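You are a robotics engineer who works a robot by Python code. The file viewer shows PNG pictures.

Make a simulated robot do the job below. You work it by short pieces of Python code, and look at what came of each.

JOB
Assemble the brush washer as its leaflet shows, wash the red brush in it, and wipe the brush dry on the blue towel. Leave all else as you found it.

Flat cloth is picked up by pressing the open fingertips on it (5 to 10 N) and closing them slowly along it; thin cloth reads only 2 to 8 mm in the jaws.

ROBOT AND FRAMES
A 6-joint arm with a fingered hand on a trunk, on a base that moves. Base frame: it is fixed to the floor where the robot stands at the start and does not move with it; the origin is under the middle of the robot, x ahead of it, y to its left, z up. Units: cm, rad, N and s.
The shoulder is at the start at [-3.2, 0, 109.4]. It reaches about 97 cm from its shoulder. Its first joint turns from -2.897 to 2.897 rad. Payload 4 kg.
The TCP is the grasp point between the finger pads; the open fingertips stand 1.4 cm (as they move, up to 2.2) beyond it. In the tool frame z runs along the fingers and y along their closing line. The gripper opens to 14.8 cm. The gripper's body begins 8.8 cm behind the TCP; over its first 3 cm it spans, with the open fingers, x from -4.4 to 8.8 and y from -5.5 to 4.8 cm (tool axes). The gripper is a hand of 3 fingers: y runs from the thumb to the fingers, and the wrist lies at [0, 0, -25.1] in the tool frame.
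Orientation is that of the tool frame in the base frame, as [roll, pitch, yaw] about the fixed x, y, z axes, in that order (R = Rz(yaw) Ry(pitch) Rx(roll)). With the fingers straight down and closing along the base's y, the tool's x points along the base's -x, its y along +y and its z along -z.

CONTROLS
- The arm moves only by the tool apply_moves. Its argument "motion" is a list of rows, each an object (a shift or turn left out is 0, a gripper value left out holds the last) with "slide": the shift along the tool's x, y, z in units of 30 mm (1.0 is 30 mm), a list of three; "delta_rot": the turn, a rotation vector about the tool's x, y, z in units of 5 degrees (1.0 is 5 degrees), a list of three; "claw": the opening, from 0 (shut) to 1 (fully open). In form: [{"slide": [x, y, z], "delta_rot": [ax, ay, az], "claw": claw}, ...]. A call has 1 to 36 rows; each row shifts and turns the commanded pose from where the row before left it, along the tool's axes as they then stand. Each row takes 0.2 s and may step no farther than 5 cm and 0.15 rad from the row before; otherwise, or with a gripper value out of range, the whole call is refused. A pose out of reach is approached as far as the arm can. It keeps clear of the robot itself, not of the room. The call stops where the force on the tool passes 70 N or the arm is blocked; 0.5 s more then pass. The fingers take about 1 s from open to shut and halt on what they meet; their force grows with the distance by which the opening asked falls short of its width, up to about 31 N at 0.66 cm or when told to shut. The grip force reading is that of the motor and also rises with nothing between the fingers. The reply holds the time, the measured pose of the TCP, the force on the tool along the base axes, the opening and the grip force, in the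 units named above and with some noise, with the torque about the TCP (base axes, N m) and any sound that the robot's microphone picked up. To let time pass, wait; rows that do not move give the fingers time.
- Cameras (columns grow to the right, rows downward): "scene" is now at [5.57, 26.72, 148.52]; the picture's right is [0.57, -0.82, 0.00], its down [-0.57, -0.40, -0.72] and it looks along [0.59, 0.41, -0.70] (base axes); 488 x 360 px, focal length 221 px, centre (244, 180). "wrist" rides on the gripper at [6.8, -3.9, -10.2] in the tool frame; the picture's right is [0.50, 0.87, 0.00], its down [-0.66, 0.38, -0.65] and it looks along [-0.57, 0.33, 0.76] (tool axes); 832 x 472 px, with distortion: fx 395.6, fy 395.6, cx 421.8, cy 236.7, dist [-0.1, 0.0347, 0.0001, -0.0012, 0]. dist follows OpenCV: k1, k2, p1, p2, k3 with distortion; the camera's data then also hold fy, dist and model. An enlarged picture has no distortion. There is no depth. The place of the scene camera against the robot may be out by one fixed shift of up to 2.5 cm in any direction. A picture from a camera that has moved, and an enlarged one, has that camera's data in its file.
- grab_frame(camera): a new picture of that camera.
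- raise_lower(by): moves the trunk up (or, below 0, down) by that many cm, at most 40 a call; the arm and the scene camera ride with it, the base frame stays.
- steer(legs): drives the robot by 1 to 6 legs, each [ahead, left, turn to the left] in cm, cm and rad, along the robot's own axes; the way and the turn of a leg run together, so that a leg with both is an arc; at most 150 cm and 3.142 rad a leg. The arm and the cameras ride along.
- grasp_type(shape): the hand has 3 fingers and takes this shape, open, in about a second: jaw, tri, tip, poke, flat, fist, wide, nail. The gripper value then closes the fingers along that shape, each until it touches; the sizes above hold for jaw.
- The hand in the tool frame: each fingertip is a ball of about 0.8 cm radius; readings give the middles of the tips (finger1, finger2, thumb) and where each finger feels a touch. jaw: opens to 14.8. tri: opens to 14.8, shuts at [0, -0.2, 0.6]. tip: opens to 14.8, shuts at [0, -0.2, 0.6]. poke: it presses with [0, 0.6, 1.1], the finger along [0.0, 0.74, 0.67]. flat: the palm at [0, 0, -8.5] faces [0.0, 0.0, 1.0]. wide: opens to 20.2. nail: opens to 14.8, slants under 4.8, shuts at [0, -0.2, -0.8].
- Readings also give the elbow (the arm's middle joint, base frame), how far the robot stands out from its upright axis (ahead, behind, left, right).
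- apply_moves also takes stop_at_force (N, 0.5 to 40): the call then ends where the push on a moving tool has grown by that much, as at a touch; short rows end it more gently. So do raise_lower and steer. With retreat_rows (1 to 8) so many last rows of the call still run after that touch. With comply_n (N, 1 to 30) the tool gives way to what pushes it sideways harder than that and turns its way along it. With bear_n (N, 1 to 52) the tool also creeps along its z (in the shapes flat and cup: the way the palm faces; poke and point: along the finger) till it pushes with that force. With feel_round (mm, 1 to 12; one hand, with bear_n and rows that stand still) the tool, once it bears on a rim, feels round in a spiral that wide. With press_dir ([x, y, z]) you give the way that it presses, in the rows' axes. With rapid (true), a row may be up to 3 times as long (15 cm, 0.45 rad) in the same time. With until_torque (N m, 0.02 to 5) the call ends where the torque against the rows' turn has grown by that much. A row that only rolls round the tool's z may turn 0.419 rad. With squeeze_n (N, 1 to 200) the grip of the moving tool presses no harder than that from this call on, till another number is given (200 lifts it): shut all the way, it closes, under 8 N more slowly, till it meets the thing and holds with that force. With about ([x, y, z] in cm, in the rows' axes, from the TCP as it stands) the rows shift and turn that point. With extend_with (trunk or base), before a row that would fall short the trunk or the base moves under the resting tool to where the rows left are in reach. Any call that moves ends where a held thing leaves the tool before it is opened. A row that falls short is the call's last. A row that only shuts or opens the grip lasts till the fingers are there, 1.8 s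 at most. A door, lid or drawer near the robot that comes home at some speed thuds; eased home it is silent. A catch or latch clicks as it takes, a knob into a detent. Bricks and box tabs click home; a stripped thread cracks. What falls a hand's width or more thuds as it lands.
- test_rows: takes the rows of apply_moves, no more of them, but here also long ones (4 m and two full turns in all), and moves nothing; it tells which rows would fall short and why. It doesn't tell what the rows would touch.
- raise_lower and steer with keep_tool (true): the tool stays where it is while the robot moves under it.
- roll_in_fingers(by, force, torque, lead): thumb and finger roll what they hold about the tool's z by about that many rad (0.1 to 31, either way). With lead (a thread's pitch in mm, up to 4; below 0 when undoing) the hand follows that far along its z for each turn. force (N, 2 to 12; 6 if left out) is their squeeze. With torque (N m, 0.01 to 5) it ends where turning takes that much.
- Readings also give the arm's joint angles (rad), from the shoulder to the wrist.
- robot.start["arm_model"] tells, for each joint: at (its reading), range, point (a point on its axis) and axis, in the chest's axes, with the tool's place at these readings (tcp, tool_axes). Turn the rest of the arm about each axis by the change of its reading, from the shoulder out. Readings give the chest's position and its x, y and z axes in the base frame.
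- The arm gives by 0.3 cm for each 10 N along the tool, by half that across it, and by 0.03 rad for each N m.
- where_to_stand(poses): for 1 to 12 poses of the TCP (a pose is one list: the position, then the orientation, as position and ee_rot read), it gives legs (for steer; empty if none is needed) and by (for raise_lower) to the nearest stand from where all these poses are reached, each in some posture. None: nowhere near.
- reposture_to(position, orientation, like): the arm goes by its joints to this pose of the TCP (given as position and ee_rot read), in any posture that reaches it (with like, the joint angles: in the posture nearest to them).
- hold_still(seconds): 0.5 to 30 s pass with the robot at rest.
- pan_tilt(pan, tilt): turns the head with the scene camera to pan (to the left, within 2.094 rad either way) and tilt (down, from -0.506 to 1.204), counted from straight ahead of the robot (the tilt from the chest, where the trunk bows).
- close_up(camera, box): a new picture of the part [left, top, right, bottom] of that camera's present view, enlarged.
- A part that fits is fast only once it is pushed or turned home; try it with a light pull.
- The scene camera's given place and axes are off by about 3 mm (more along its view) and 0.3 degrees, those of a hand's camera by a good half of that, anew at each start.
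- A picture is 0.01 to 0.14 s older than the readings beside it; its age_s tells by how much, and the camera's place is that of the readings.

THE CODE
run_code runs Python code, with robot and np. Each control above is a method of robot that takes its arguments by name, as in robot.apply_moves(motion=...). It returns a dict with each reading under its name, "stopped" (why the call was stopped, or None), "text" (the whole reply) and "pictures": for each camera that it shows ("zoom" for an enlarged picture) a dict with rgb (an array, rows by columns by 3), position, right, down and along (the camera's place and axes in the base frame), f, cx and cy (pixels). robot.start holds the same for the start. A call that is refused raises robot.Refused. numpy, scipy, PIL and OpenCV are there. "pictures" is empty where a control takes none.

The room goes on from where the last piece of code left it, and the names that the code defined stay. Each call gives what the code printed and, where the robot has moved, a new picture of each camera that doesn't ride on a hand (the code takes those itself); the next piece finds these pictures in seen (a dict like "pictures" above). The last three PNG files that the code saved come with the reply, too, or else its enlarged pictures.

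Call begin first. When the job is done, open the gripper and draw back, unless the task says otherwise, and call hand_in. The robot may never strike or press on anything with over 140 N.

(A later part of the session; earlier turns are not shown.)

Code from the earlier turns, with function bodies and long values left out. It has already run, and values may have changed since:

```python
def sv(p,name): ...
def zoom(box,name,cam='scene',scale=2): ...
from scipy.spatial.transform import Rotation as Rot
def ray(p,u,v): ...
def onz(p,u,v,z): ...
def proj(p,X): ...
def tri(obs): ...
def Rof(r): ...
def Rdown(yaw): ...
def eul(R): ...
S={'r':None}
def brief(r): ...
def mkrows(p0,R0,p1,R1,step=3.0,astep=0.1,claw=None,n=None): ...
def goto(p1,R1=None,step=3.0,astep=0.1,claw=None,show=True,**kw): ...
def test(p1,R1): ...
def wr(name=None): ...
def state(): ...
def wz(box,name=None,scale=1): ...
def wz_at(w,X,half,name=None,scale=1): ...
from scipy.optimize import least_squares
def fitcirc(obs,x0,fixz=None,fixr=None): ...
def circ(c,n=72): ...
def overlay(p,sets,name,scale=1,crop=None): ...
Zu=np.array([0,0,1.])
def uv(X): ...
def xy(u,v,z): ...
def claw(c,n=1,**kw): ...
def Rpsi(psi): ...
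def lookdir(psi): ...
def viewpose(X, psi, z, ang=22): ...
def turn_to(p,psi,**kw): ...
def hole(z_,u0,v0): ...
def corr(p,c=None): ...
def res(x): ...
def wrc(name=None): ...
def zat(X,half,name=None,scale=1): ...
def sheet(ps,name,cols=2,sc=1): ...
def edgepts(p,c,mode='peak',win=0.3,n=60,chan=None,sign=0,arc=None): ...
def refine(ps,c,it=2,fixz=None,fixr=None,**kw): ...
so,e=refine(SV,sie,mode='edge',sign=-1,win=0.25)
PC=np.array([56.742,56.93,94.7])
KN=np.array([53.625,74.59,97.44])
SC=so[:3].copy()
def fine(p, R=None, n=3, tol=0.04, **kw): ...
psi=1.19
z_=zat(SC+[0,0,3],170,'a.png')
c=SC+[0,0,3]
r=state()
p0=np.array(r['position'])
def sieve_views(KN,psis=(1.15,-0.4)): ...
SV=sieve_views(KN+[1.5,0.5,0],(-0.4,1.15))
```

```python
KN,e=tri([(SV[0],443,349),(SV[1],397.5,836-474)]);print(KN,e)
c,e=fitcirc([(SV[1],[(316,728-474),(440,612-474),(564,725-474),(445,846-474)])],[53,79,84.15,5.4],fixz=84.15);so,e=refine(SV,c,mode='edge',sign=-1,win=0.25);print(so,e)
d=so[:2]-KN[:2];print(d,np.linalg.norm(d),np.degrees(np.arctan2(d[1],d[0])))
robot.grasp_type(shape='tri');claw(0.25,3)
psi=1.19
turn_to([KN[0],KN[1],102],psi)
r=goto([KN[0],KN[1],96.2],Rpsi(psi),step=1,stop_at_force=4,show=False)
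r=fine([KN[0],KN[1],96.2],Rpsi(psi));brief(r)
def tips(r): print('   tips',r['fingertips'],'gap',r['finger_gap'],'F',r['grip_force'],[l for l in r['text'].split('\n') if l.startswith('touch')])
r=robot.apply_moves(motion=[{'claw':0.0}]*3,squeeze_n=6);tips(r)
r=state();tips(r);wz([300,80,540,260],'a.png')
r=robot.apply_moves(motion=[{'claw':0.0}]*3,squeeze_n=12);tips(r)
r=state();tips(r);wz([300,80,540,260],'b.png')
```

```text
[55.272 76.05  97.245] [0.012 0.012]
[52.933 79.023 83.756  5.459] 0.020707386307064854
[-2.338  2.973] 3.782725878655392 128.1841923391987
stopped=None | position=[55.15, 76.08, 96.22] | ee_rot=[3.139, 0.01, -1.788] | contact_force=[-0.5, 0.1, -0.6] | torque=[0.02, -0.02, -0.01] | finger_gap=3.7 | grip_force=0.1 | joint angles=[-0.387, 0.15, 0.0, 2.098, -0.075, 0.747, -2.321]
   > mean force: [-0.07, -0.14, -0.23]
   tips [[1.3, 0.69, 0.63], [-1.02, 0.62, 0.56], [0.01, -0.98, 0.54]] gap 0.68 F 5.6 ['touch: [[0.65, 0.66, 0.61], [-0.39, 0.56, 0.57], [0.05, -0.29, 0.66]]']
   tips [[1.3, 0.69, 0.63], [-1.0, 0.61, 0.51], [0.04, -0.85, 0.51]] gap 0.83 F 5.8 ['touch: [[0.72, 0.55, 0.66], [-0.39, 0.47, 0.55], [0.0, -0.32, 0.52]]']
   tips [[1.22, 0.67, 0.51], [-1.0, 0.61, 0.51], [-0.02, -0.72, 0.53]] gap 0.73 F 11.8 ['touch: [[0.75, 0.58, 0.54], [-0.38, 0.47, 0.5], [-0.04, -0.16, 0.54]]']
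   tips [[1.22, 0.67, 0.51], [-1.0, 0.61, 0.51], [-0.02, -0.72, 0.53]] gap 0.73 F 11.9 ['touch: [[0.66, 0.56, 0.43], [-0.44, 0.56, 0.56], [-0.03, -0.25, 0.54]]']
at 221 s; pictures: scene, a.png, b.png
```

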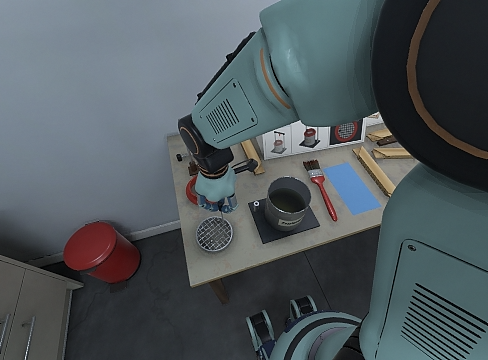

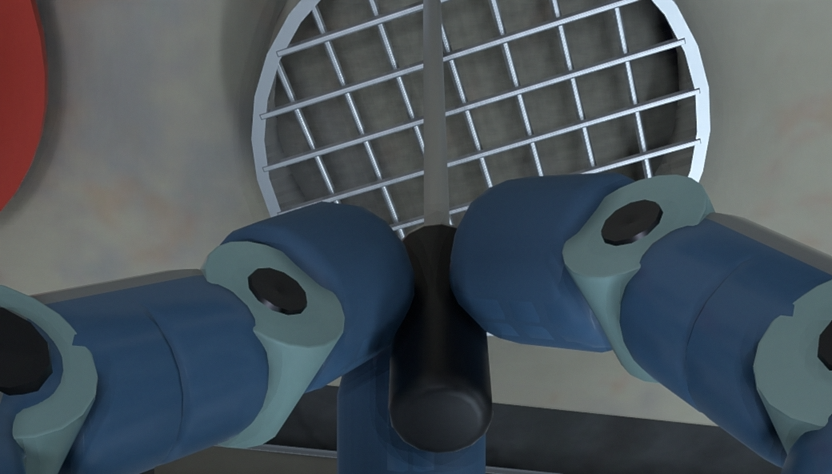

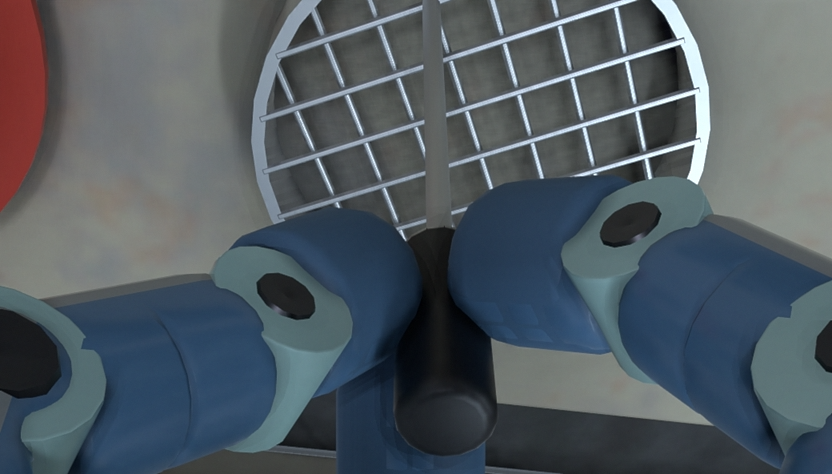

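```python
def tool_of(r,X): return Rof(r).T@(np.array(X)-np.array(r['position']))
zz=corr(wz([300,80,540,260]));print(tool_of(state(),onz(zz,446,410,97.44)))
ims=[]
for i in range(3):
    r=robot.apply_moves(motion=[{'slide':[0,0,-0.25/3]}]*2);print(r['stopped'],r['position']);r=state();tips(r);print([l for l in r['text'].split('\n') if 'mean' in l])
    ims.append(wz([250,20,590,260]))
    if r['finger_gap']<0.3: break
ims.append(robot.close_up(camera='scene',box=[180,190,260,260])['pictures']['zoom'])
sheet(ims[:-1],'a.png',1);sv(ims[-1],'b.png')
```

```text
[ 0.127  0.416 -1.23 ]
None [55.12, 76.1, 96.6]
   tips [[1.22, 0.67, 0.51], [-1.0, 0.61, 0.51], [-0.02, -0.72, 0.53]] gap 0.73 F 12.0 ['touch: [[0.63, 0.56, 0.5], [-0.42, 0.51, 0.49], [0.02, -0.13, 0.47]]']
['mean force: [0.24, 0.01, -1.07]']
None [55.08, 76.13, 97.19]
   tips [[1.22, 0.67, 0.51], [-1.0, 0.61, 0.51], [-0.02, -0.72, 0.53]] gap 0.72 F 11.7 ['touch: [[0.69, 0.55, 0.5], [-0.4, 0.45, 0.44], [-0.04, -0.18, 0.51]]']
['mean force: [-0.36, 0.16, -0.77]']
None [55.17, 76.08, 97.76]
   tips [[1.22, 0.67, 0.51], [-1.0, 0.61, 0.51], [-0.02, -0.72, 0.53]] gap 0.72 F 11.4 ['touch: [[0.67, 0.52, 0.52], [-0.38, 0.52, 0.5], [0.01, -0.18, 0.49]]']
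['mean force: [0.21, -0.2, -0.8]']
at 225 s; pictures: scene, a.png, b.png
```

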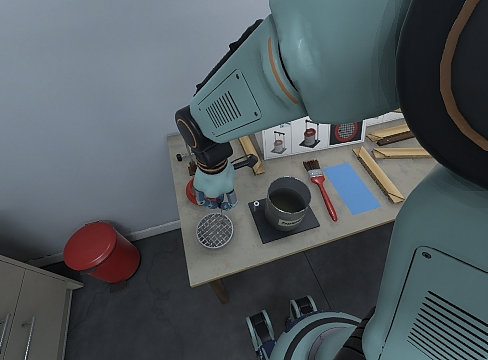

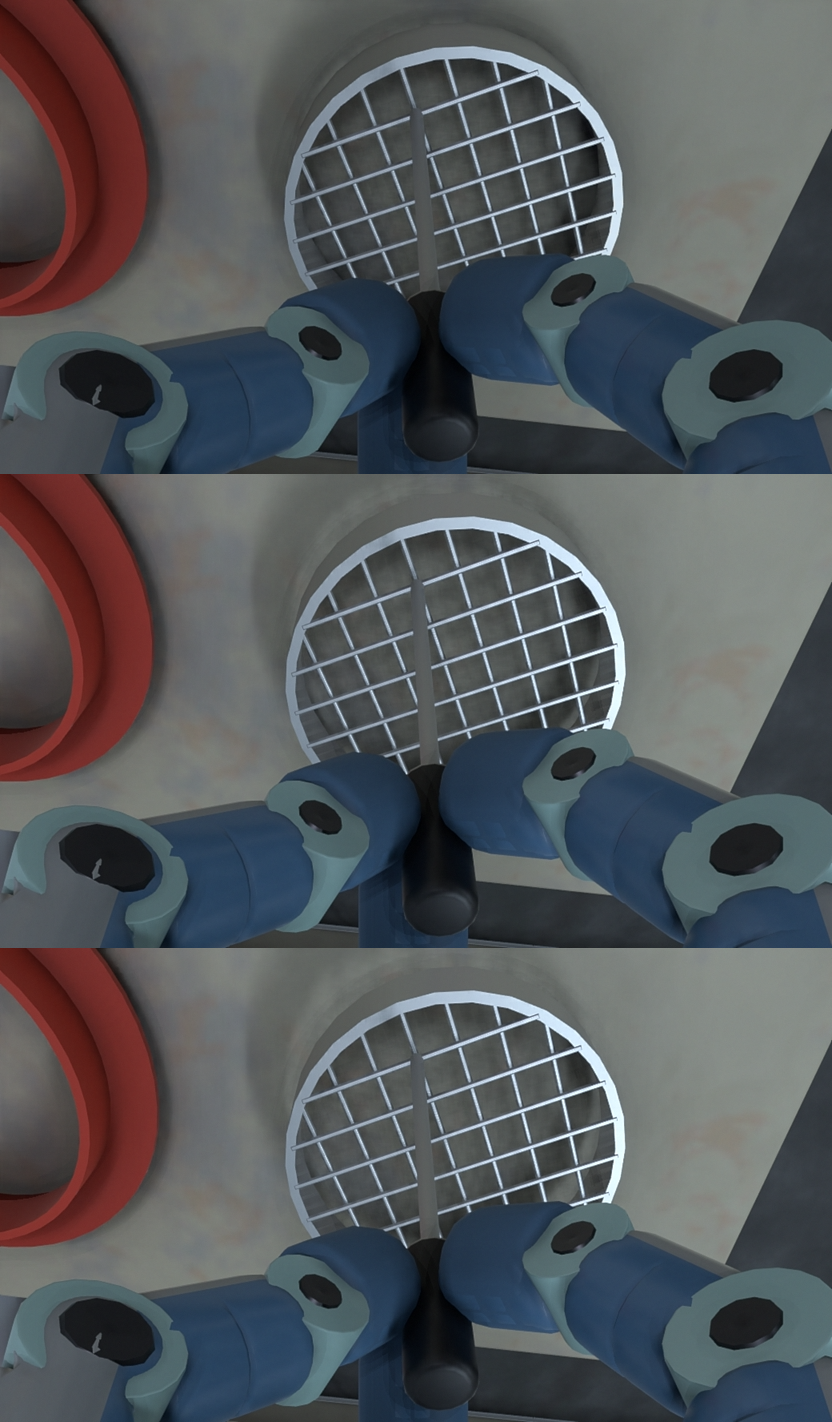

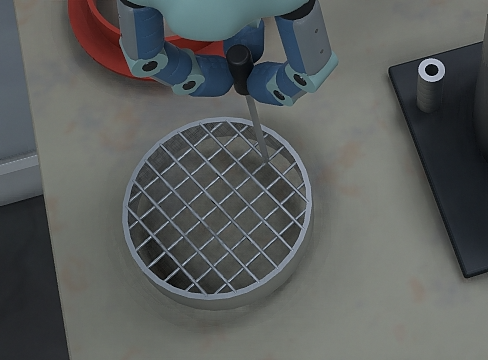

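```python
def circ3(c,nrm,rad,n=72,a=None):
    nrm=np.array(nrm,float)/np.linalg.norm(nrm);e1=np.cross([0,1,0],nrm);e1/=np.linalg.norm(e1);e2=np.cross(nrm,e1)
    a=np.linspace(0,2*np.pi,n,endpoint=False) if a is None else np.atleast_1d(a)
    return np.array(c)+np.outer(np.cos(a)*rad,e1)+np.outer(np.sin(a)*rad,e2)
def handmask(p):
    im=np.asarray(p['rgb']).astype('float32');return im
def sieve_pose(name=None):
    r=state();z_=corr(wz([230,0,610,216]));R=Rof(r);P=np.array(r['position'])
    c=P+R@S['sc'];cc=[c[0],c[1],c[2],5.39]
    pts=[q for q in edgepts(z_,cc,mode='edge',sign=-1,win=0.45,n=120) if q[1]<255]
    G=P+R@np.array([0.13,0.38,0.5])
    def model(x):
        Q=Rot.from_rotvec(x).as_matrix();dd=np.array([np.cos(S['sa']),np.sin(S['sa']),0])
        return G+R@Q@(dd*3.73+[0,0,11.55]),-(R@Q)[:,2],G+R@Q@np.array([0,0,11.6])
    def res(x):
        c,nn,f=model(x);o=[]
        for q in pts:
            oo,d=ray(z_,*q);X=oo+d*((c-oo)@nn)/(d@nn);o.append(np.linalg.norm(X-c)-5.39)
        oo,d=ray(z_,*S['foot']);e=(f-oo)-d*((f-oo)@d)
        return o+list(e*2)
    s=least_squares(res,[0,0,0],loss='soft_l1',f_scale=0.03);c,nn,f=model(s.x)
    print('rot',s.x,'res',np.median(np.abs(s.fun)),'centre',c,'tool',R.T@(c-P),'normal',nn)
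    if name: overlay(z_,[circ3(c,nn,5.39),[f]],name)
    return z_,c,nn,r
r=robot.hold_still(seconds=5);tips(r)
dt=Rof(r).T@np.array([-2.338,2.973,0]);S['sa']=np.arctan2(dt[1],dt[0]);print(dt)
S['sc']=np.array([0.13,0.38,0.5])+dt+[0,0,11.55]
z_=corr(wz([230,0,610,216],'b.png'))
S['foot']=(416,137)
_=sieve_pose('a.png')
```

```text
tips [[1.13, 0.87, 0.5], [-1.0, 0.61, 0.51], [-0.02, -0.72, 0.53]] gap 0.65 F 11.9 ['touch: [[0.68, 0.59, 0.47], [-0.42, 0.66, 0.45], [-0.01, -0.23, 0.5]]']
[-2.399  2.924  0.027]
rot [ 0.016 -0.041 -0.151] res 0.18138863044977693 centre [52.288 79.122 85.829] tool [-2.263  3.441 11.999] normal [-0.021 -0.047  0.999]
at 231 s; pictures: scene, b.png, a.png
```

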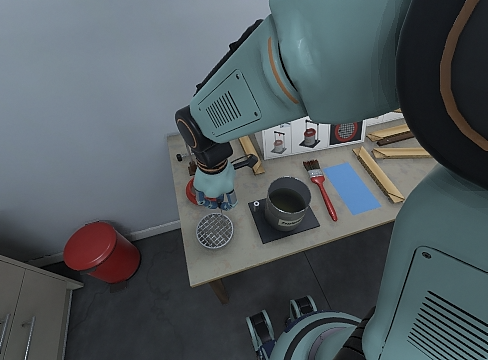

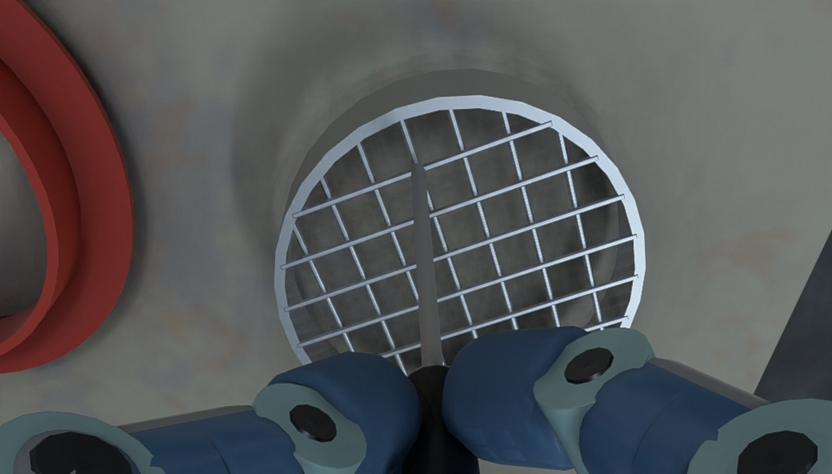

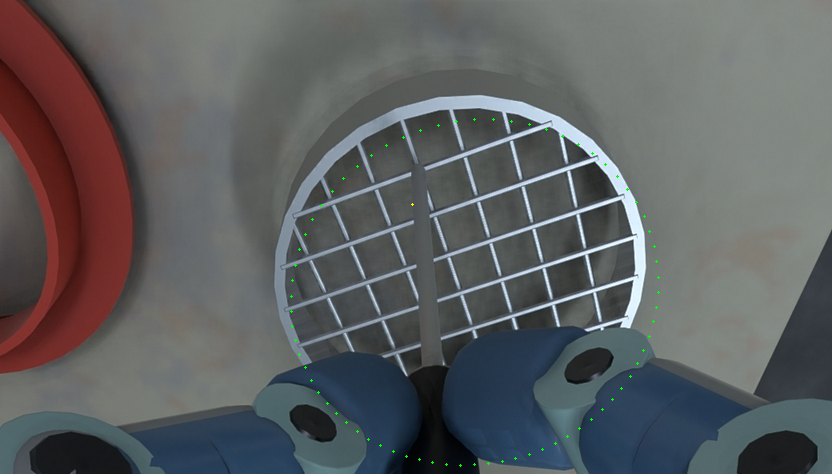

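```python
def sieve_fit(z_,r,pts,foot,name=None):
    R=Rof(r);P=np.array(r['position']);G=P+R@np.array([0.13,0.38,0.5])
    def model(x):
        Q=Rot.from_rotvec(x[:3]).as_matrix();dd=np.array([np.cos(S['sa']),np.sin(S['sa']),0]);h=11.55+x[3]
        return G+R@Q@(dd*3.73+[0,0,h]),-(R@Q)[:,2],G+R@Q@np.array([0,0,h+.05])
    def res(x):
        c,nn,f=model(x);o=[]
        for q in pts:
            oo,d=ray(z_,*q);X=oo+d*((c-oo)@nn)/(d@nn);o.append(np.linalg.norm(X-c)-5.39)
        oo,d=ray(z_,*foot);e=(f-oo)-d*((f-oo)@d)
        return o+list(e)+[x[3]*0.1]
    s=least_squares(res,[0,0,0,0],loss='soft_l1',f_scale=0.03);c,nn,f=model(s.x)
    print('x',s.x,'res',np.median(np.abs(s.fun)),'centre',c,'tool',R.T@(c-P),'normal',nn,'tool n',R.T@nn)
    if name: overlay(z_,[circ3(c,nn,5.39),[f]],name)
    return R.T@(c-P),R.T@nn
r=S['r']
ct,nt=sieve_fit(z_,r,[(275,290),(291,215),(350,134),(410,104),(480,95),(560,119),(625,185),(646,250),(638,305)],(418,165),'a.png')
r=robot.hold_still(seconds=5);tips(r)
z2=corr(wz([230,0,610,216],'b.png'))
```

```text
x [0.037 0.026 0.022 0.162] res 0.025616148779682213 centre [52.875 78.715 85.456] tool [-1.989  2.779 12.367] normal [-0.029  0.025  0.999] tool n [-0.026  0.037 -0.999]
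   tips [[1.25, 0.7, 0.47], [-1.0, 0.61, 0.51], [-0.09, -0.86, 0.54]] gap 0.69 F 11.7 ['touch: [[0.72, 0.67, 0.55], [-0.51, 0.5, 0.53], [-0.01, -0.18, 0.59]]']
at 236 s; pictures: scene, a.png, b.png
```

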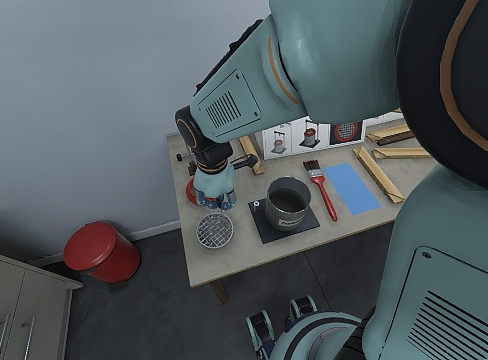

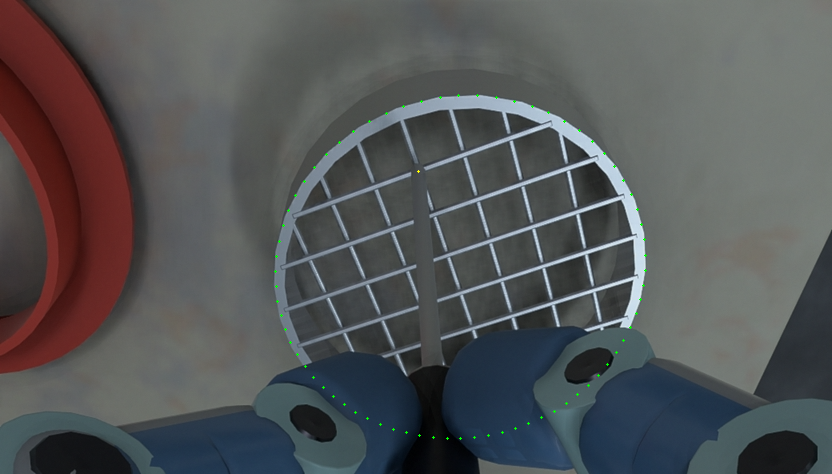

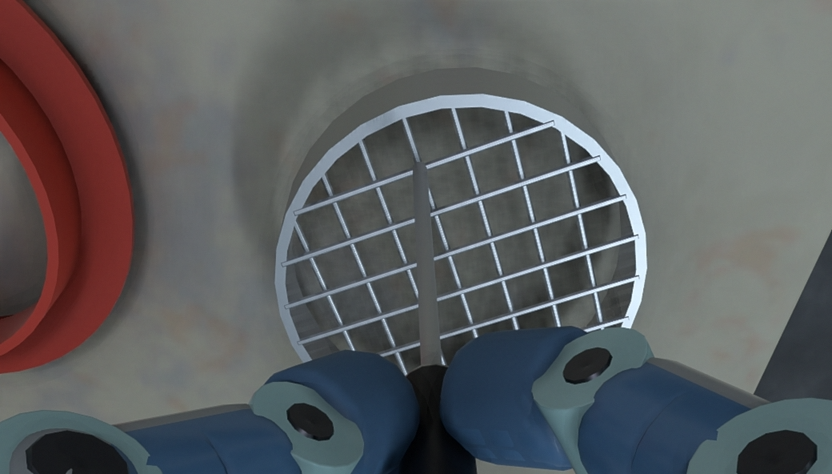

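```python
def path(poses,**kw):
    # poses: list of (p,R), one row each
    r=state();p=np.array(r['position']);R=Rof(r);rows=[]
    for q,Q in poses:
        rows+=mkrows(p,R,q,Q,step=kw.get('maxstep',4.5),astep=0.14);p=np.array(q,float);R=Q
    kw.pop('maxstep',None)
    while rows:
        r=robot.apply_moves(motion=rows[:36],**kw);rows=rows[36:]
        if r['stopped'] or 'out of reach' in r['text']: brief(r);break
    S['r']=r;return r
def ease(n): 
    t=np.arange(1,n+1)/n;return t*t*(3-2*t)
r=state();C=np.array(r['position'])+Rof(r)@ct+[0,0,0.5]
psi1=1.19-np.radians(128.2+1.3+80.5);print(psi1)
for a,b in [(1.19,(1.19+psi1)/2),((1.19+psi1)/2,psi1)]:
    r=path([(C-Rpsi(a+(b-a)*t)@ct,Rpsi(a+(b-a)*t)) for t in ease(30)]);tips(r)
S['psi']=psi1
r=state();brief(r);z2=corr(wz([230,0,610,216],'b.png'))
```

```text
-2.4751914291880923
   tips [[1.25, 0.7, 0.47], [-1.0, 0.61, 0.51], [-0.09, -0.86, 0.54]] gap 0.75 F 11.8 ['touch: [[0.67, 0.54, 0.55], [-0.51, 0.44, 0.46], [0.11, -0.17, 0.56]]']
   tips [[1.25, 0.7, 0.47], [-1.0, 0.61, 0.51], [-0.09, -0.86, 0.54]] gap 0.74 F 12.1 ['touch: [[0.62, 0.56, 0.52], [-0.46, 0.48, 0.53], [0.0, -0.24, 0.55]]']
stopped=None | position=[52.2, 82.02, 98.45] | ee_rot=[-3.14, -0.004, 0.83] | contact_force=[0.1, 0.2, -1.8] | torque=[0.06, 0.02, -0.01] | finger_gap=0.74 | grip_force=12.4 | joint angles=[-0.562, 0.147, 0.0, 2.042, -0.112, 0.819, 1.538]
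   > mean force: [0.17, 0.33, -0.97]
   > touch: [[0.72, 0.68, 0.52], [-0.55, 0.44, 0.5], [0.01, -0.24, 0.51]]
at 251 s; pictures: scene, b.png
```

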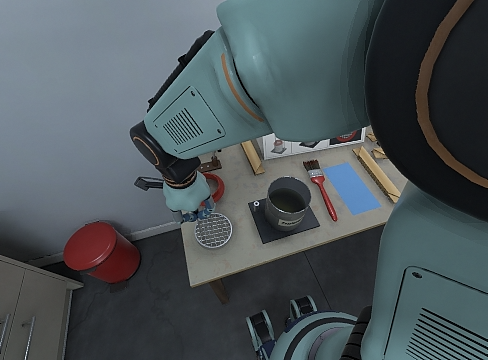

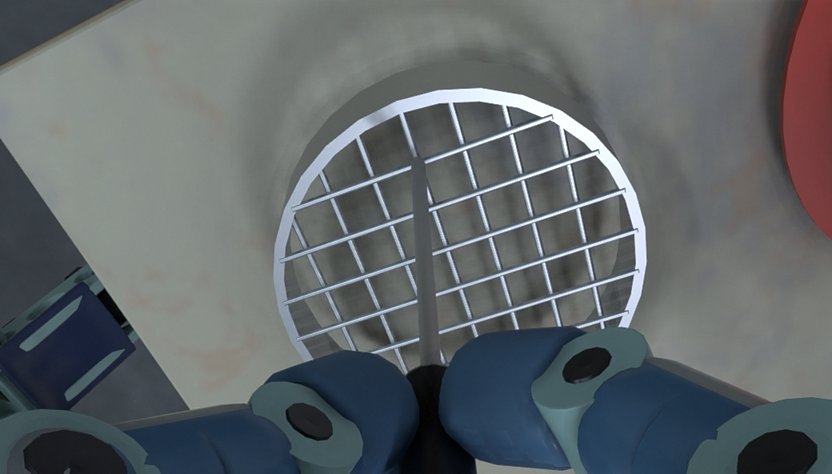

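```python
ct,nt=sieve_fit(z2,r,[(274,275),(290,208),(348,129),(410,97),(478,88),(560,113),(625,180),(647,250),(639,300)],(418,159))
def align(R,nt,target=Zu):
    n=R@nt;ax=np.cross(n,target);return Rot.from_rotvec(ax/np.linalg.norm(ax)*np.arcsin(np.linalg.norm(ax))).as_matrix()@R
def line(p1,R1=None,n=15,**kw):
    r=state();p0=np.array(r['position']);R0=Rof(r);R1=R0 if R1 is None else R1
    rv=Rot.from_matrix(R0.T@R1).as_rotvec();rows=[];pp,RR=p0,R0
    for t in ease(n):
        q=p0+(np.array(p1)-p0)*t;Q=R0@Rot.from_rotvec(rv*t).as_matrix();rows+=mkrows(pp,RR,q,Q,step=4.5,astep=0.14);pp,RR=q,Q
    while rows:
        r=robot.apply_moves(motion=rows[:36],**kw);rows=rows[36:]
        if r['stopped'] or 'out of reach' in r['text']: brief(r);break
    S['r']=r;return r
RL=align(Rpsi(psi1),nt)
p=np.array(r['position']);p[2]=111.5
r=line(p,RL,14);tips(r)
tgt=np.array([PC[0],PC[1],98.8])-RL@ct
r=line(tgt,RL,20);tips(r)
r=state();brief(r);z2=corr(wz([230,0,610,216],'b.png'))
overlay(z2,[circ([*PC,5.8]),circ3(np.array(r['position'])+Rof(r)@ct,Rof(r)@nt,5.39)],'a.png')
```

```text
x [0.054 0.042 0.033 0.046] res 0.01859802933636523 centre [52.868 78.996 86.114] tool [-1.83   2.554 12.325] normal [ 0.009 -0.072  0.997] tool n [-0.043  0.054 -0.998]
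   tips [[1.25, 0.7, 0.47], [-1.0, 0.61, 0.51], [0.06, -0.74, 0.5]] gap 0.72 F 12.1 ['touch: [[0.74, 0.7, 0.54], [-0.48, 0.59, 0.59], [-0.06, -0.16, 0.58]]']
   tips [[1.25, 0.7, 0.47], [-1.0, 0.61, 0.51], [0.06, -0.74, 0.5]] gap 0.72 F 12.2 ['touch: [[0.66, 0.66, 0.44], [-0.47, 0.59, 0.5], [0.01, -0.12, 0.52]]']
stopped=None | position=[56.09, 60.84, 110.93] | ee_rot=[3.086, 0.049, 0.832] | contact_force=[-0.4, 0.0, -1.0] | torque=[0.07, -0.02, -0.02] | finger_gap=0.7 | grip_force=11.9 | joint angles=[-0.044, -0.162, 0.0, 2.005, -0.087, 1.148, 0.984]
   > mean force: [-0.31, -0.06, -0.43]
   > touch: [[0.74, 0.61, 0.46], [-0.54, 0.67, 0.54], [0.0, -0.23, 0.6]]
at 260 s; pictures: scene, b.png, a.png
```

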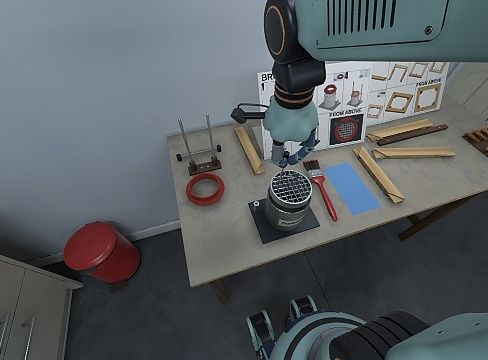

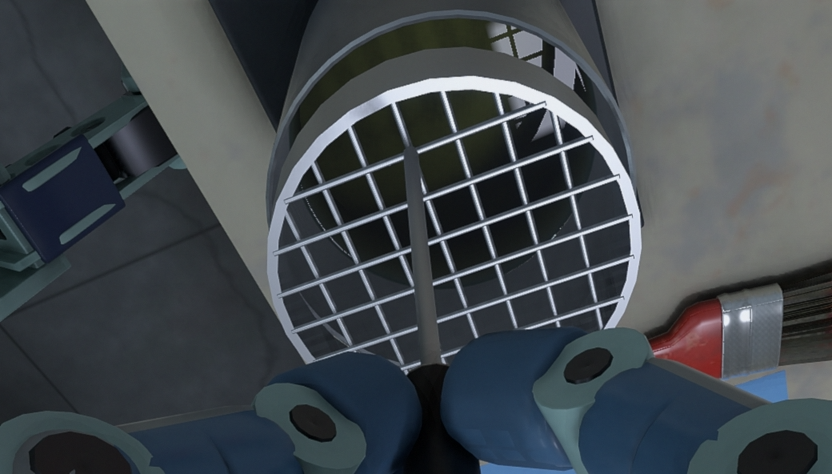

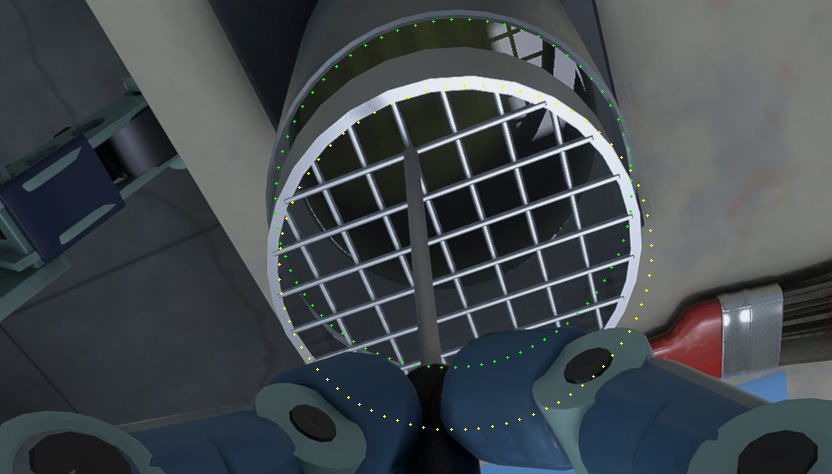

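```python
ct,nt=sieve_fit(z2,r,[(267,265),(284,200),(342,118),(403,86),(472,76),(555,101),(619,168),(642,238),(633,290)],(411,149))
RL=align(Rof(r),nt,)
RL=Rof(r)@Rot.from_rotvec(Rot.from_matrix(Rof(r).T@RL).as_rotvec()*0.7).as_matrix()
tgt=np.array([PC[0],PC[1],98.0])-RL@ct
line(tgt,RL,5);r=fine(tgt,RL,n=2,tol=0.08);brief(r)
z2=corr(wz([230,0,610,216]));overlay(z2,[circ([*PC,5.8]),circ3(np.array(r['position'])+Rof(r)@ct,Rof(r)@nt,5.39)],'a.png')
r=goto(tgt-[0,0,3.3],RL,step=0.4,stop_at_force=2.5)
r=state();z2=corr(wz([230,0,610,216]));overlay(z2,[circ([*PC,5.8]),circ3(np.array(r['position'])+Rof(r)@ct,Rof(r)@nt,5.39)],'b.png')
```

```text
x [0.086 0.043 0.028 0.034] res 0.019311017203031078 centre [56.611 57.129 98.797] tool [-1.795  2.2   12.377] normal [ 0.025 -0.016  1.   ] tool n [-0.044  0.085 -0.995]
stopped=None | position=[56.07, 60.77, 110.09] | ee_rot=[3.066, 0.043, 0.829] | contact_force=[0.0, -0.7, -0.6] | torque=[0.02, -0.02, 0.0] | finger_gap=0.65 | grip_force=11.9 | joint angles=[-0.052, -0.162, 0.0, 2.032, -0.105, 1.11, 1.002]
   > mean force: [0.24, -0.03, -1.12]
   > touch: [[0.68, 0.74, 0.51], [-0.44, 0.56, 0.38], [0.03, -0.15, 0.61]]
stopped=None | position=[56.08, 60.85, 106.74] | ee_rot=[3.065, 0.049, 0.833] | contact_force=[0.4, -1.0, -0.4] | torque=[0.04, 0.02, 0.0] | finger_gap=0.76 | grip_force=11.3 | joint angles=[-0.054, -0.127, 0.0, 2.096, -0.115, 1.012, 1.014]
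   > touch: [[0.73, 0.71, 0.49], [-0.47, 0.54, 0.49], [0.01, -0.17, 0.55]]
   > joints allow a turn about the tool's z of: [1.92, -4.014]
at 268 s; pictures: scene, a.png, b.png
```

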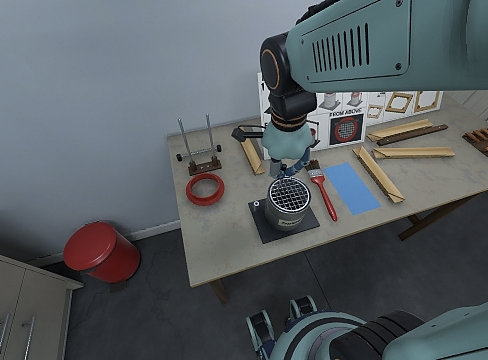

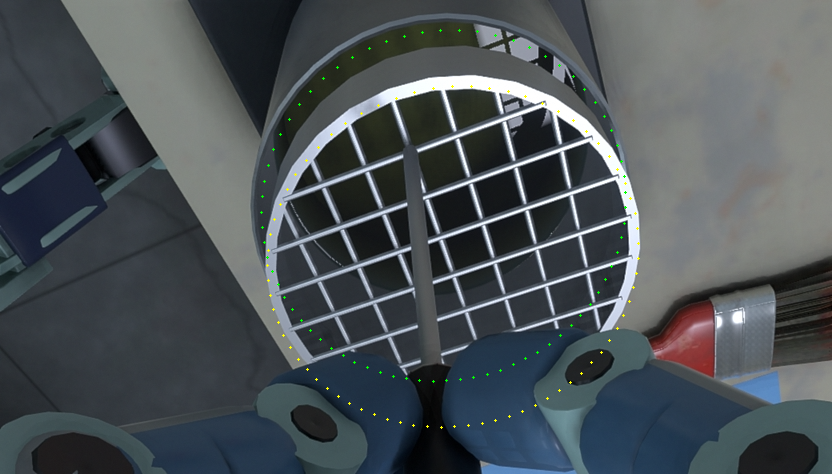

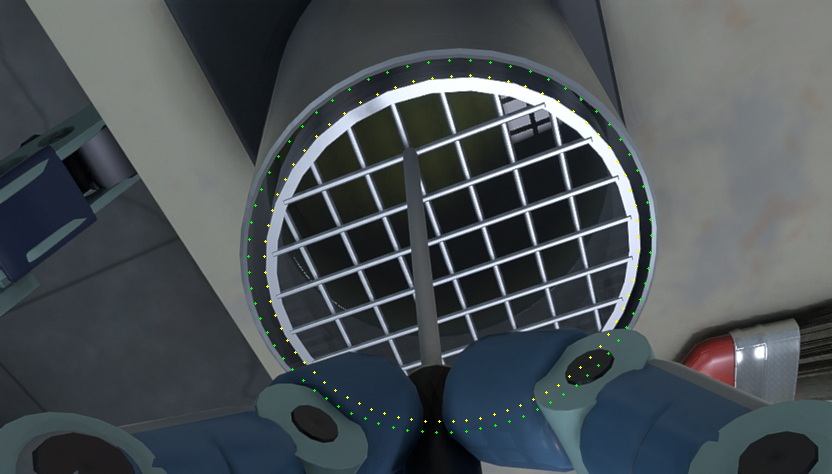

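```python
p=tgt.copy();p[2]=99.0
r=goto(p,RL,step=0.4,stop_at_force=3)
r=state();brief(r)
if not r['stopped']:
    p[2]=96.0;r=goto(p,RL,step=0.15,stop_at_force=2.5)
r=state();brief(r);wr('a.png');sv(robot.close_up(camera='scene',box=[245,160,335,240])['pictures']['zoom'],'b.png')
```

```text
stopped=None | position=[56.03, 60.58, 98.92] | ee_rot=[3.065, 0.049, 0.833] | contact_force=[0.4, 0.5, -0.7] | torque=[0.03, -0.03, -0.02] | finger_gap=0.66 | grip_force=12.9 | joint angles=[-0.047, -0.01, 0.0, 2.218, -0.138, 0.777, 1.044]
   > touch: [[0.7, 0.73, 0.56], [-0.6, 0.7, 0.47], [0.03, -0.05, 0.62]]
   > joints allow a turn about the tool's z of: [1.92, -4.014]
stopped=None | position=[56.04, 60.58, 98.94] | ee_rot=[3.065, 0.049, 0.833] | contact_force=[1.0, 0.7, -1.9] | torque=[0.03, -0.01, 0.03] | finger_gap=0.66 | grip_force=11.7 | joint angles=[-0.047, -0.012, 0.0, 2.218, -0.138, 0.777, 1.044]
   > mean force: [-0.09, 0.44, -0.55]
   > touch: [[0.65, 0.7, 0.48], [-0.48, 0.62, 0.52], [-0.04, -0.18, 0.6]]
stopped=stopped in row 12: the force on the tool changed by as much as was asked; the commanded pose now lies on the row's line, as far along as the tool got | position=[55.97, 60.69, 97.51] | ee_rot=[3.065, 0.049, 0.833] | contact_force=[0.0, 1.4, 1.3] | torque=[0.03, -0.03, 0.03] | finger_gap=0.75 | grip_force=11.5 | joint angles=[-0.052, 0.017, 0.0, 2.236, -0.148, 0.73, 1.061]
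   > touch: [[0.67, 0.67, 0.54], [-0.46, 0.62, 0.44], [0.0, -0.17, 0.55]]
   > joints allow a turn about the tool's z of: [1.92, -4.014]
   > stopped in row 12: the force on the tool changed by as much as was asked; the commanded pose now lies on the row's line, as far along as the tool got
stopped=None | position=[55.89, 60.62, 97.55] | ee_rot=[3.065, 0.049, 0.833] | contact_force=[0.8, 1.6, 1.5] | torque=[0.03, 0.01, -0.01] | finger_gap=0.76 | grip_force=11.3 | joint angles=[-0.051, 0.016, 0.0, 2.238, -0.147, 0.73, 1.058]
   > mean force: [-0.03, 1.12, 1.37]
   > touch: [[0.76, 0.74, 0.5], [-0.55, 0.65, 0.52], [-0.02, -0.12, 0.56]]
at 278 s; pictures: scene, a.png, b.png
```

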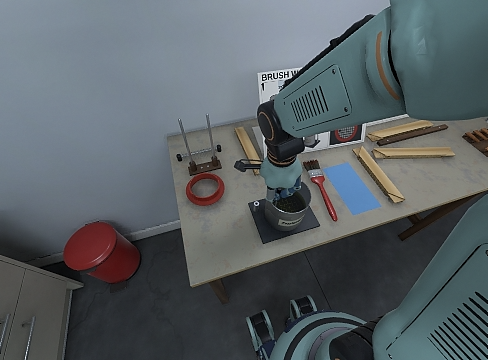

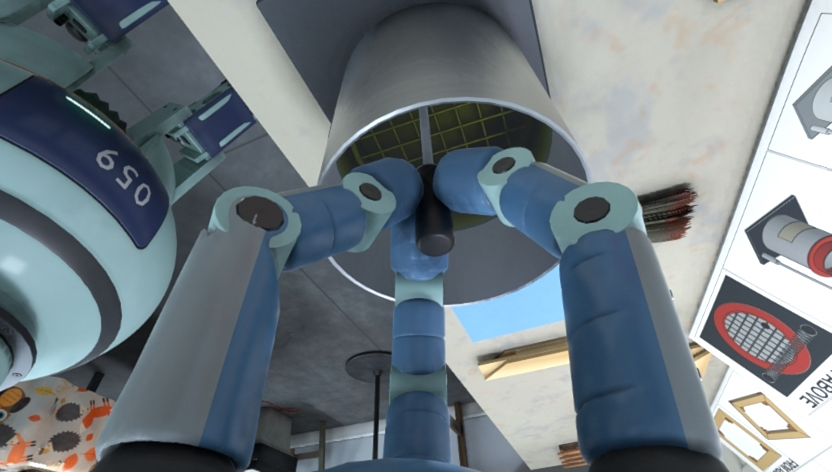

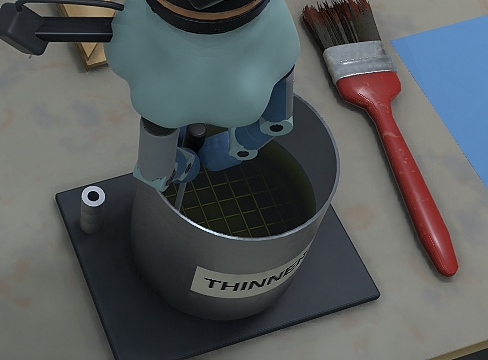

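```python
r=robot.apply_moves(motion=[{'claw':c} for c in [0.08,0.12,0.16,0.2,0.22,0.22]]);brief(r)
p=np.array(r['position']);r=goto(p+[0,0,6],step=1,stop_at_force=3)
claw(1,3)
KP=np.array([56.1,60.6,98.3])
SV=[]
for psi in [-2.3,-0.6,1.1]:
    turn_to(viewpose(PC,psi,110,24),psi);state();SV.append(zat(PC,200))
sheet(SV,'a.png',1)
```

```text
stopped=None | position=[55.89, 60.59, 97.52] | ee_rot=[3.065, 0.049, 0.833] | contact_force=[-0.2, -0.4, 0.7] | torque=[-0.01, 0.03, 0.01] | finger_gap=3.35 | grip_force=0.0 | joint angles=[-0.051, 0.017, 0.0, 2.238, -0.147, 0.73, 1.058]
   > mean force: [0.05, 0.27, 0.38]
   > joints allow a turn about the tool's z of: [1.92, -4.014]
stopped=None | position=[56.09, 60.66, 103.46] | ee_rot=[3.065, 0.046, 0.826] | contact_force=[0.7, -0.2, 0.5] | torque=[0.02, 0.03, -0.01] | finger_gap=3.35 | grip_force=0.1 | joint angles=[-0.051, -0.084, 0.0, 2.152, -0.124, 0.913, 1.033]
   > joints allow a turn about the tool's z of: [1.92, -4.014]
at 297 s; pictures: scene, a.png
```

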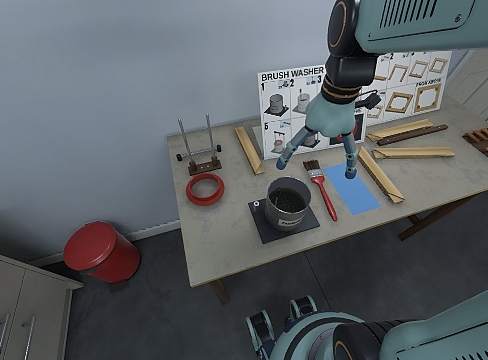

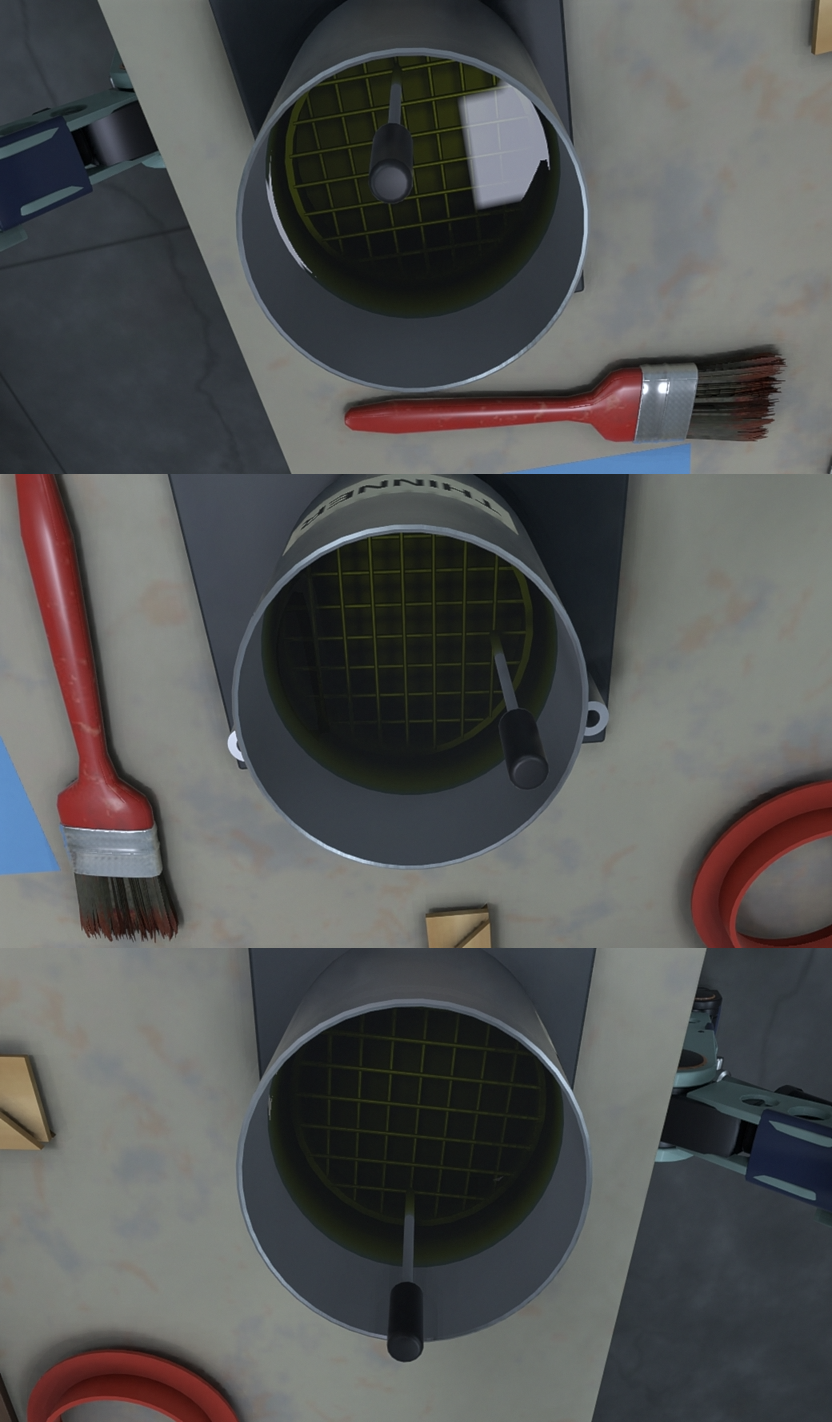

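```python
KP,e=tri([(SV[0],391,182),(SV[1],529,771-474),(SV[2],405,1344-948)]);print(KP,e,uv(KP)-uv(PC))
pin,e=refine(SV,[*PC,5.8],mode='edge',sign=1,win=0.2);print('pot inner',pin,e)
RC=np.array([69.05,80.9,86.0]);RV=[]
for psi,ang in [(1.0,24),(-0.5,28),(-2.0,22)]:
    turn_to(viewpose(RC,psi,112,ang),psi);state();RV.append(zat(RC,170))
sheet(RV,'a.png',1)
sv(robot.close_up(camera='scene',box=[175,165,235,212])['pictures']['zoom'],'b.png')
```

```text
[56.281 60.448 98.534] [0.042 0.057 0.068] [0.123 3.546 3.834]
pot inner [56.74  56.953 94.72   5.797] 0.07081052289658084
at 309 s; pictures: scene, a.png, b.png
```

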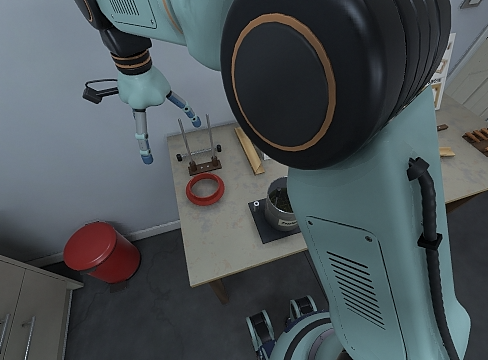

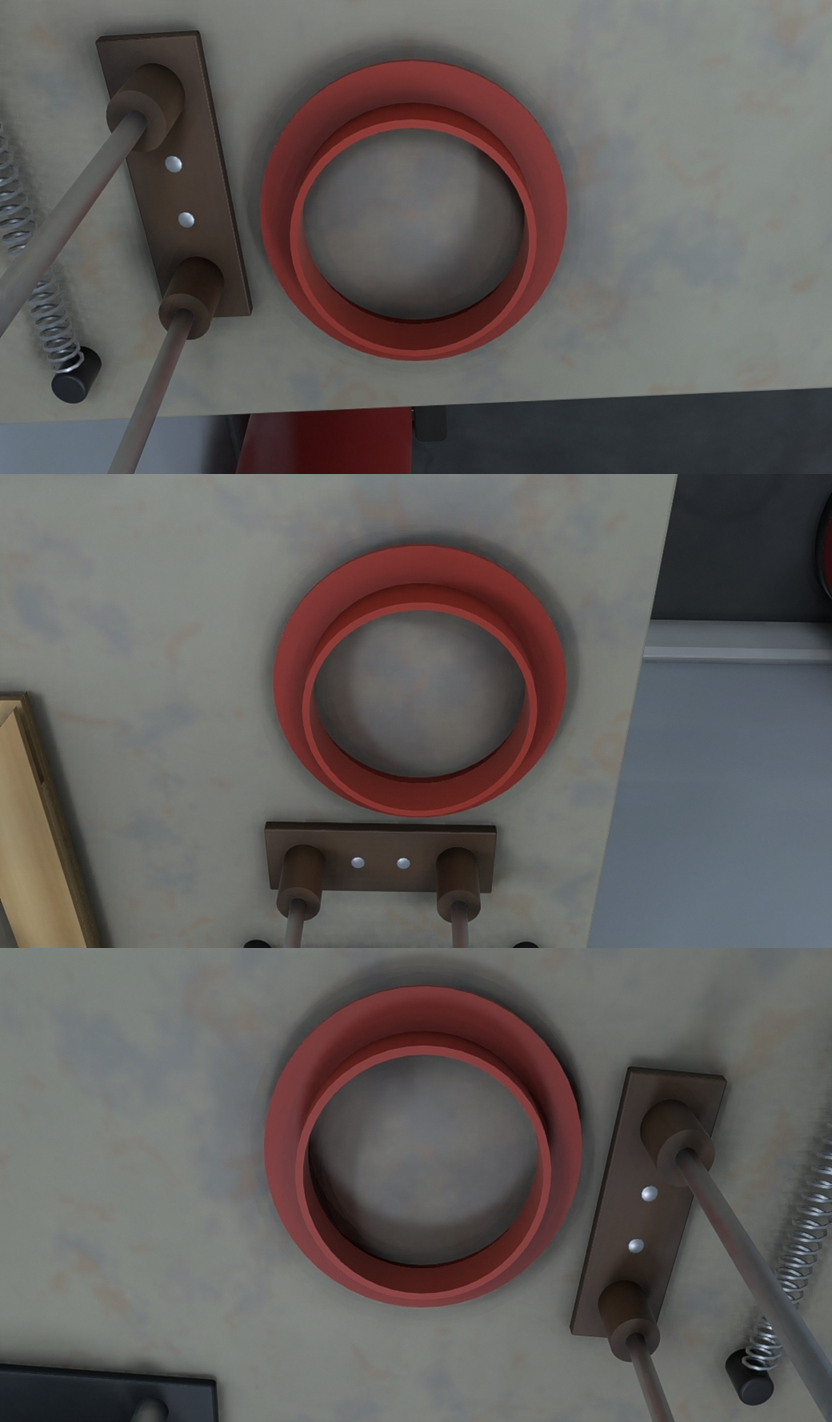

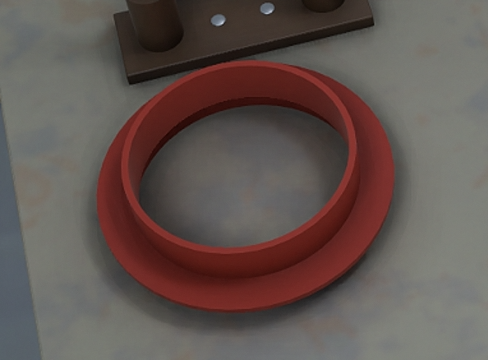

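```python
red=lambda im: im[...,0]-0.5*(im[...,1]+im[...,2])
fl,e=refine(RV,[68.97,80.85,84.3,6.5],mode='edge',sign=-1,win=0.4,chan=red);print('flange',fl,e)
c,e=fitcirc([(RV[0],[(290,238),(412,120),(537,235),(415,360)]),(RV[1],[(303,710-474),(418,603-474),(537,710-474),(420,816-474)]),(RV[2],[(295,1175-948),(422,1046-948),(551,1170-948),(424,1301-948)])],[69,81,86,5]);print('top outer',c,e)
ci,e=fitcirc([(RV[0],[(302,235),(412,128),(525,235),(415,350)]),(RV[1],[(314,708-474),(418,611-474),(526,708-474),(420,807-474)]),(RV[2],[(308,1175-948),(422,1055-948),(538,1170-948),(424,1293-948)])],[69,81,86,4.7]);print('top inner',ci,e)
for nm,q,rad in [('collar foot',(RV[1],418,584-474),c[3]),('inner lower edge',(RV[1],420,783-474),ci[3]),('skirt bottom r5.3',(RV[1],420,777-474),5.3)]:
    zs=np.arange(80,87,0.02);dd=[abs(np.hypot(*(onz(*q,z)[:2]-c[:2]))-rad) for z in zs];print(nm,zs[np.argmin(dd)])
for z in [81.7]: print(np.hypot(*(onz(RV[1],420,777-474,z)[:2]-c[:2])),np.hypot(*(onz(RV[0],415,319,z)[:2]-c[:2])))
overlay(RV[1],[circ(fl),circ(c),circ(ci)],'a.png')
```

```text
flange [69.2   81.198 83.421  6.61 ] 0.0511399162384564
top outer [69.154 81.21  85.769  5.086] 0.07726598376935345
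top inner [69.179 81.218 85.532  4.682] 0.10776062573869263
collar foot 83.73999999999926
inner lower edge 83.41999999999932
skirt bottom r5.3 81.83999999999963
5.390096894537815 5.355780791513671
at 309 s; pictures: a.png
```

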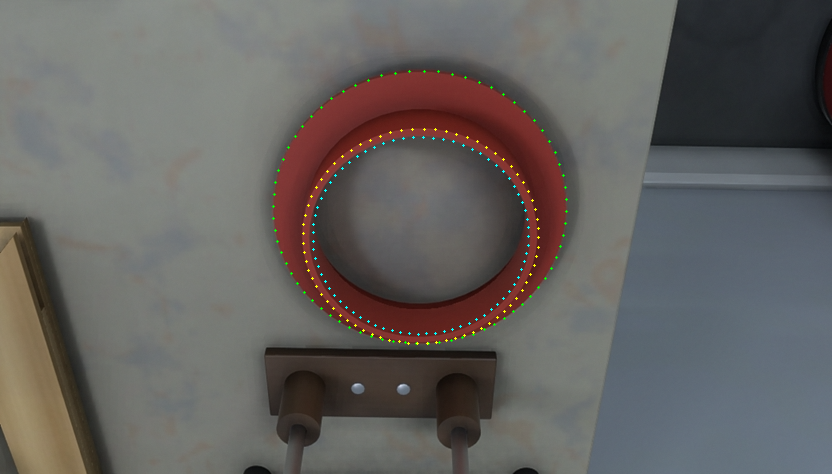

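```python
RC=np.array([69.18,81.2,85.7])
psi=0.36
turn_to([62,78,114],psi)
claw(0.83,3)
turn_to([66,80,100],psi,step=2)
r=goto([RC[0],RC[1],90],Rpsi(psi),step=1.5,stop_at_force=4)
r=fine([RC[0],RC[1],88],Rpsi(psi),n=2,tol=0.08);tips(r)
r=goto([RC[0],RC[1],85.45],Rpsi(psi),step=0.5,stop_at_force=3)
r=fine([RC[0],RC[1],85.45],Rpsi(psi),n=2,tol=0.08);brief(r)
wr('a.png');sv(robot.close_up(camera='scene',box=[165,140,255,215])['pictures']['zoom'],'b.png')
```

```text
stopped=None | position=[69.24, 81.03, 89.99] | ee_rot=[-3.141, 0.001, -2.617] | contact_force=[0.8, 0.5, 0.2] | torque=[0.03, 0.01, -0.02] | finger_gap=12.21 | grip_force=0.1 | joint angles=[-0.326, 0.564, 0.0, 1.587, -0.068, 0.84, -1.562]
   > joints allow a turn about the tool's z of: [4.538, -1.396]
   tips [[6.0, 3.5, 0.55], [-5.97, 3.42, 0.65], [-0.01, -6.87, 0.57]] gap 12.21 F 0.0 []
stopped=None | position=[69.25, 81.21, 85.38] | ee_rot=[-3.141, 0.002, -2.617] | contact_force=[0.1, 0.6, -0.1] | torque=[-0.01, 0.01, 0.0] | finger_gap=12.21 | grip_force=0.0 | joint angles=[-0.326, 0.637, 0.0, 1.604, -0.075, 0.749, -1.553]
   > joints allow a turn about the tool's z of: [4.538, -1.396]
stopped=None | position=[69.23, 81.21, 85.39] | ee_rot=[-3.141, 0.002, -2.617] | contact_force=[0.2, 0.1, 0.0] | torque=[-0.02, 0.04, -0.03] | finger_gap=12.21 | grip_force=0.1 | joint angles=[-0.326, 0.635, 0.0, 1.606, -0.075, 0.749, -1.553]
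   > mean force: [-0.21, -0.14, -0.33]
at 330 s; pictures: scene, a.png, b.png
```

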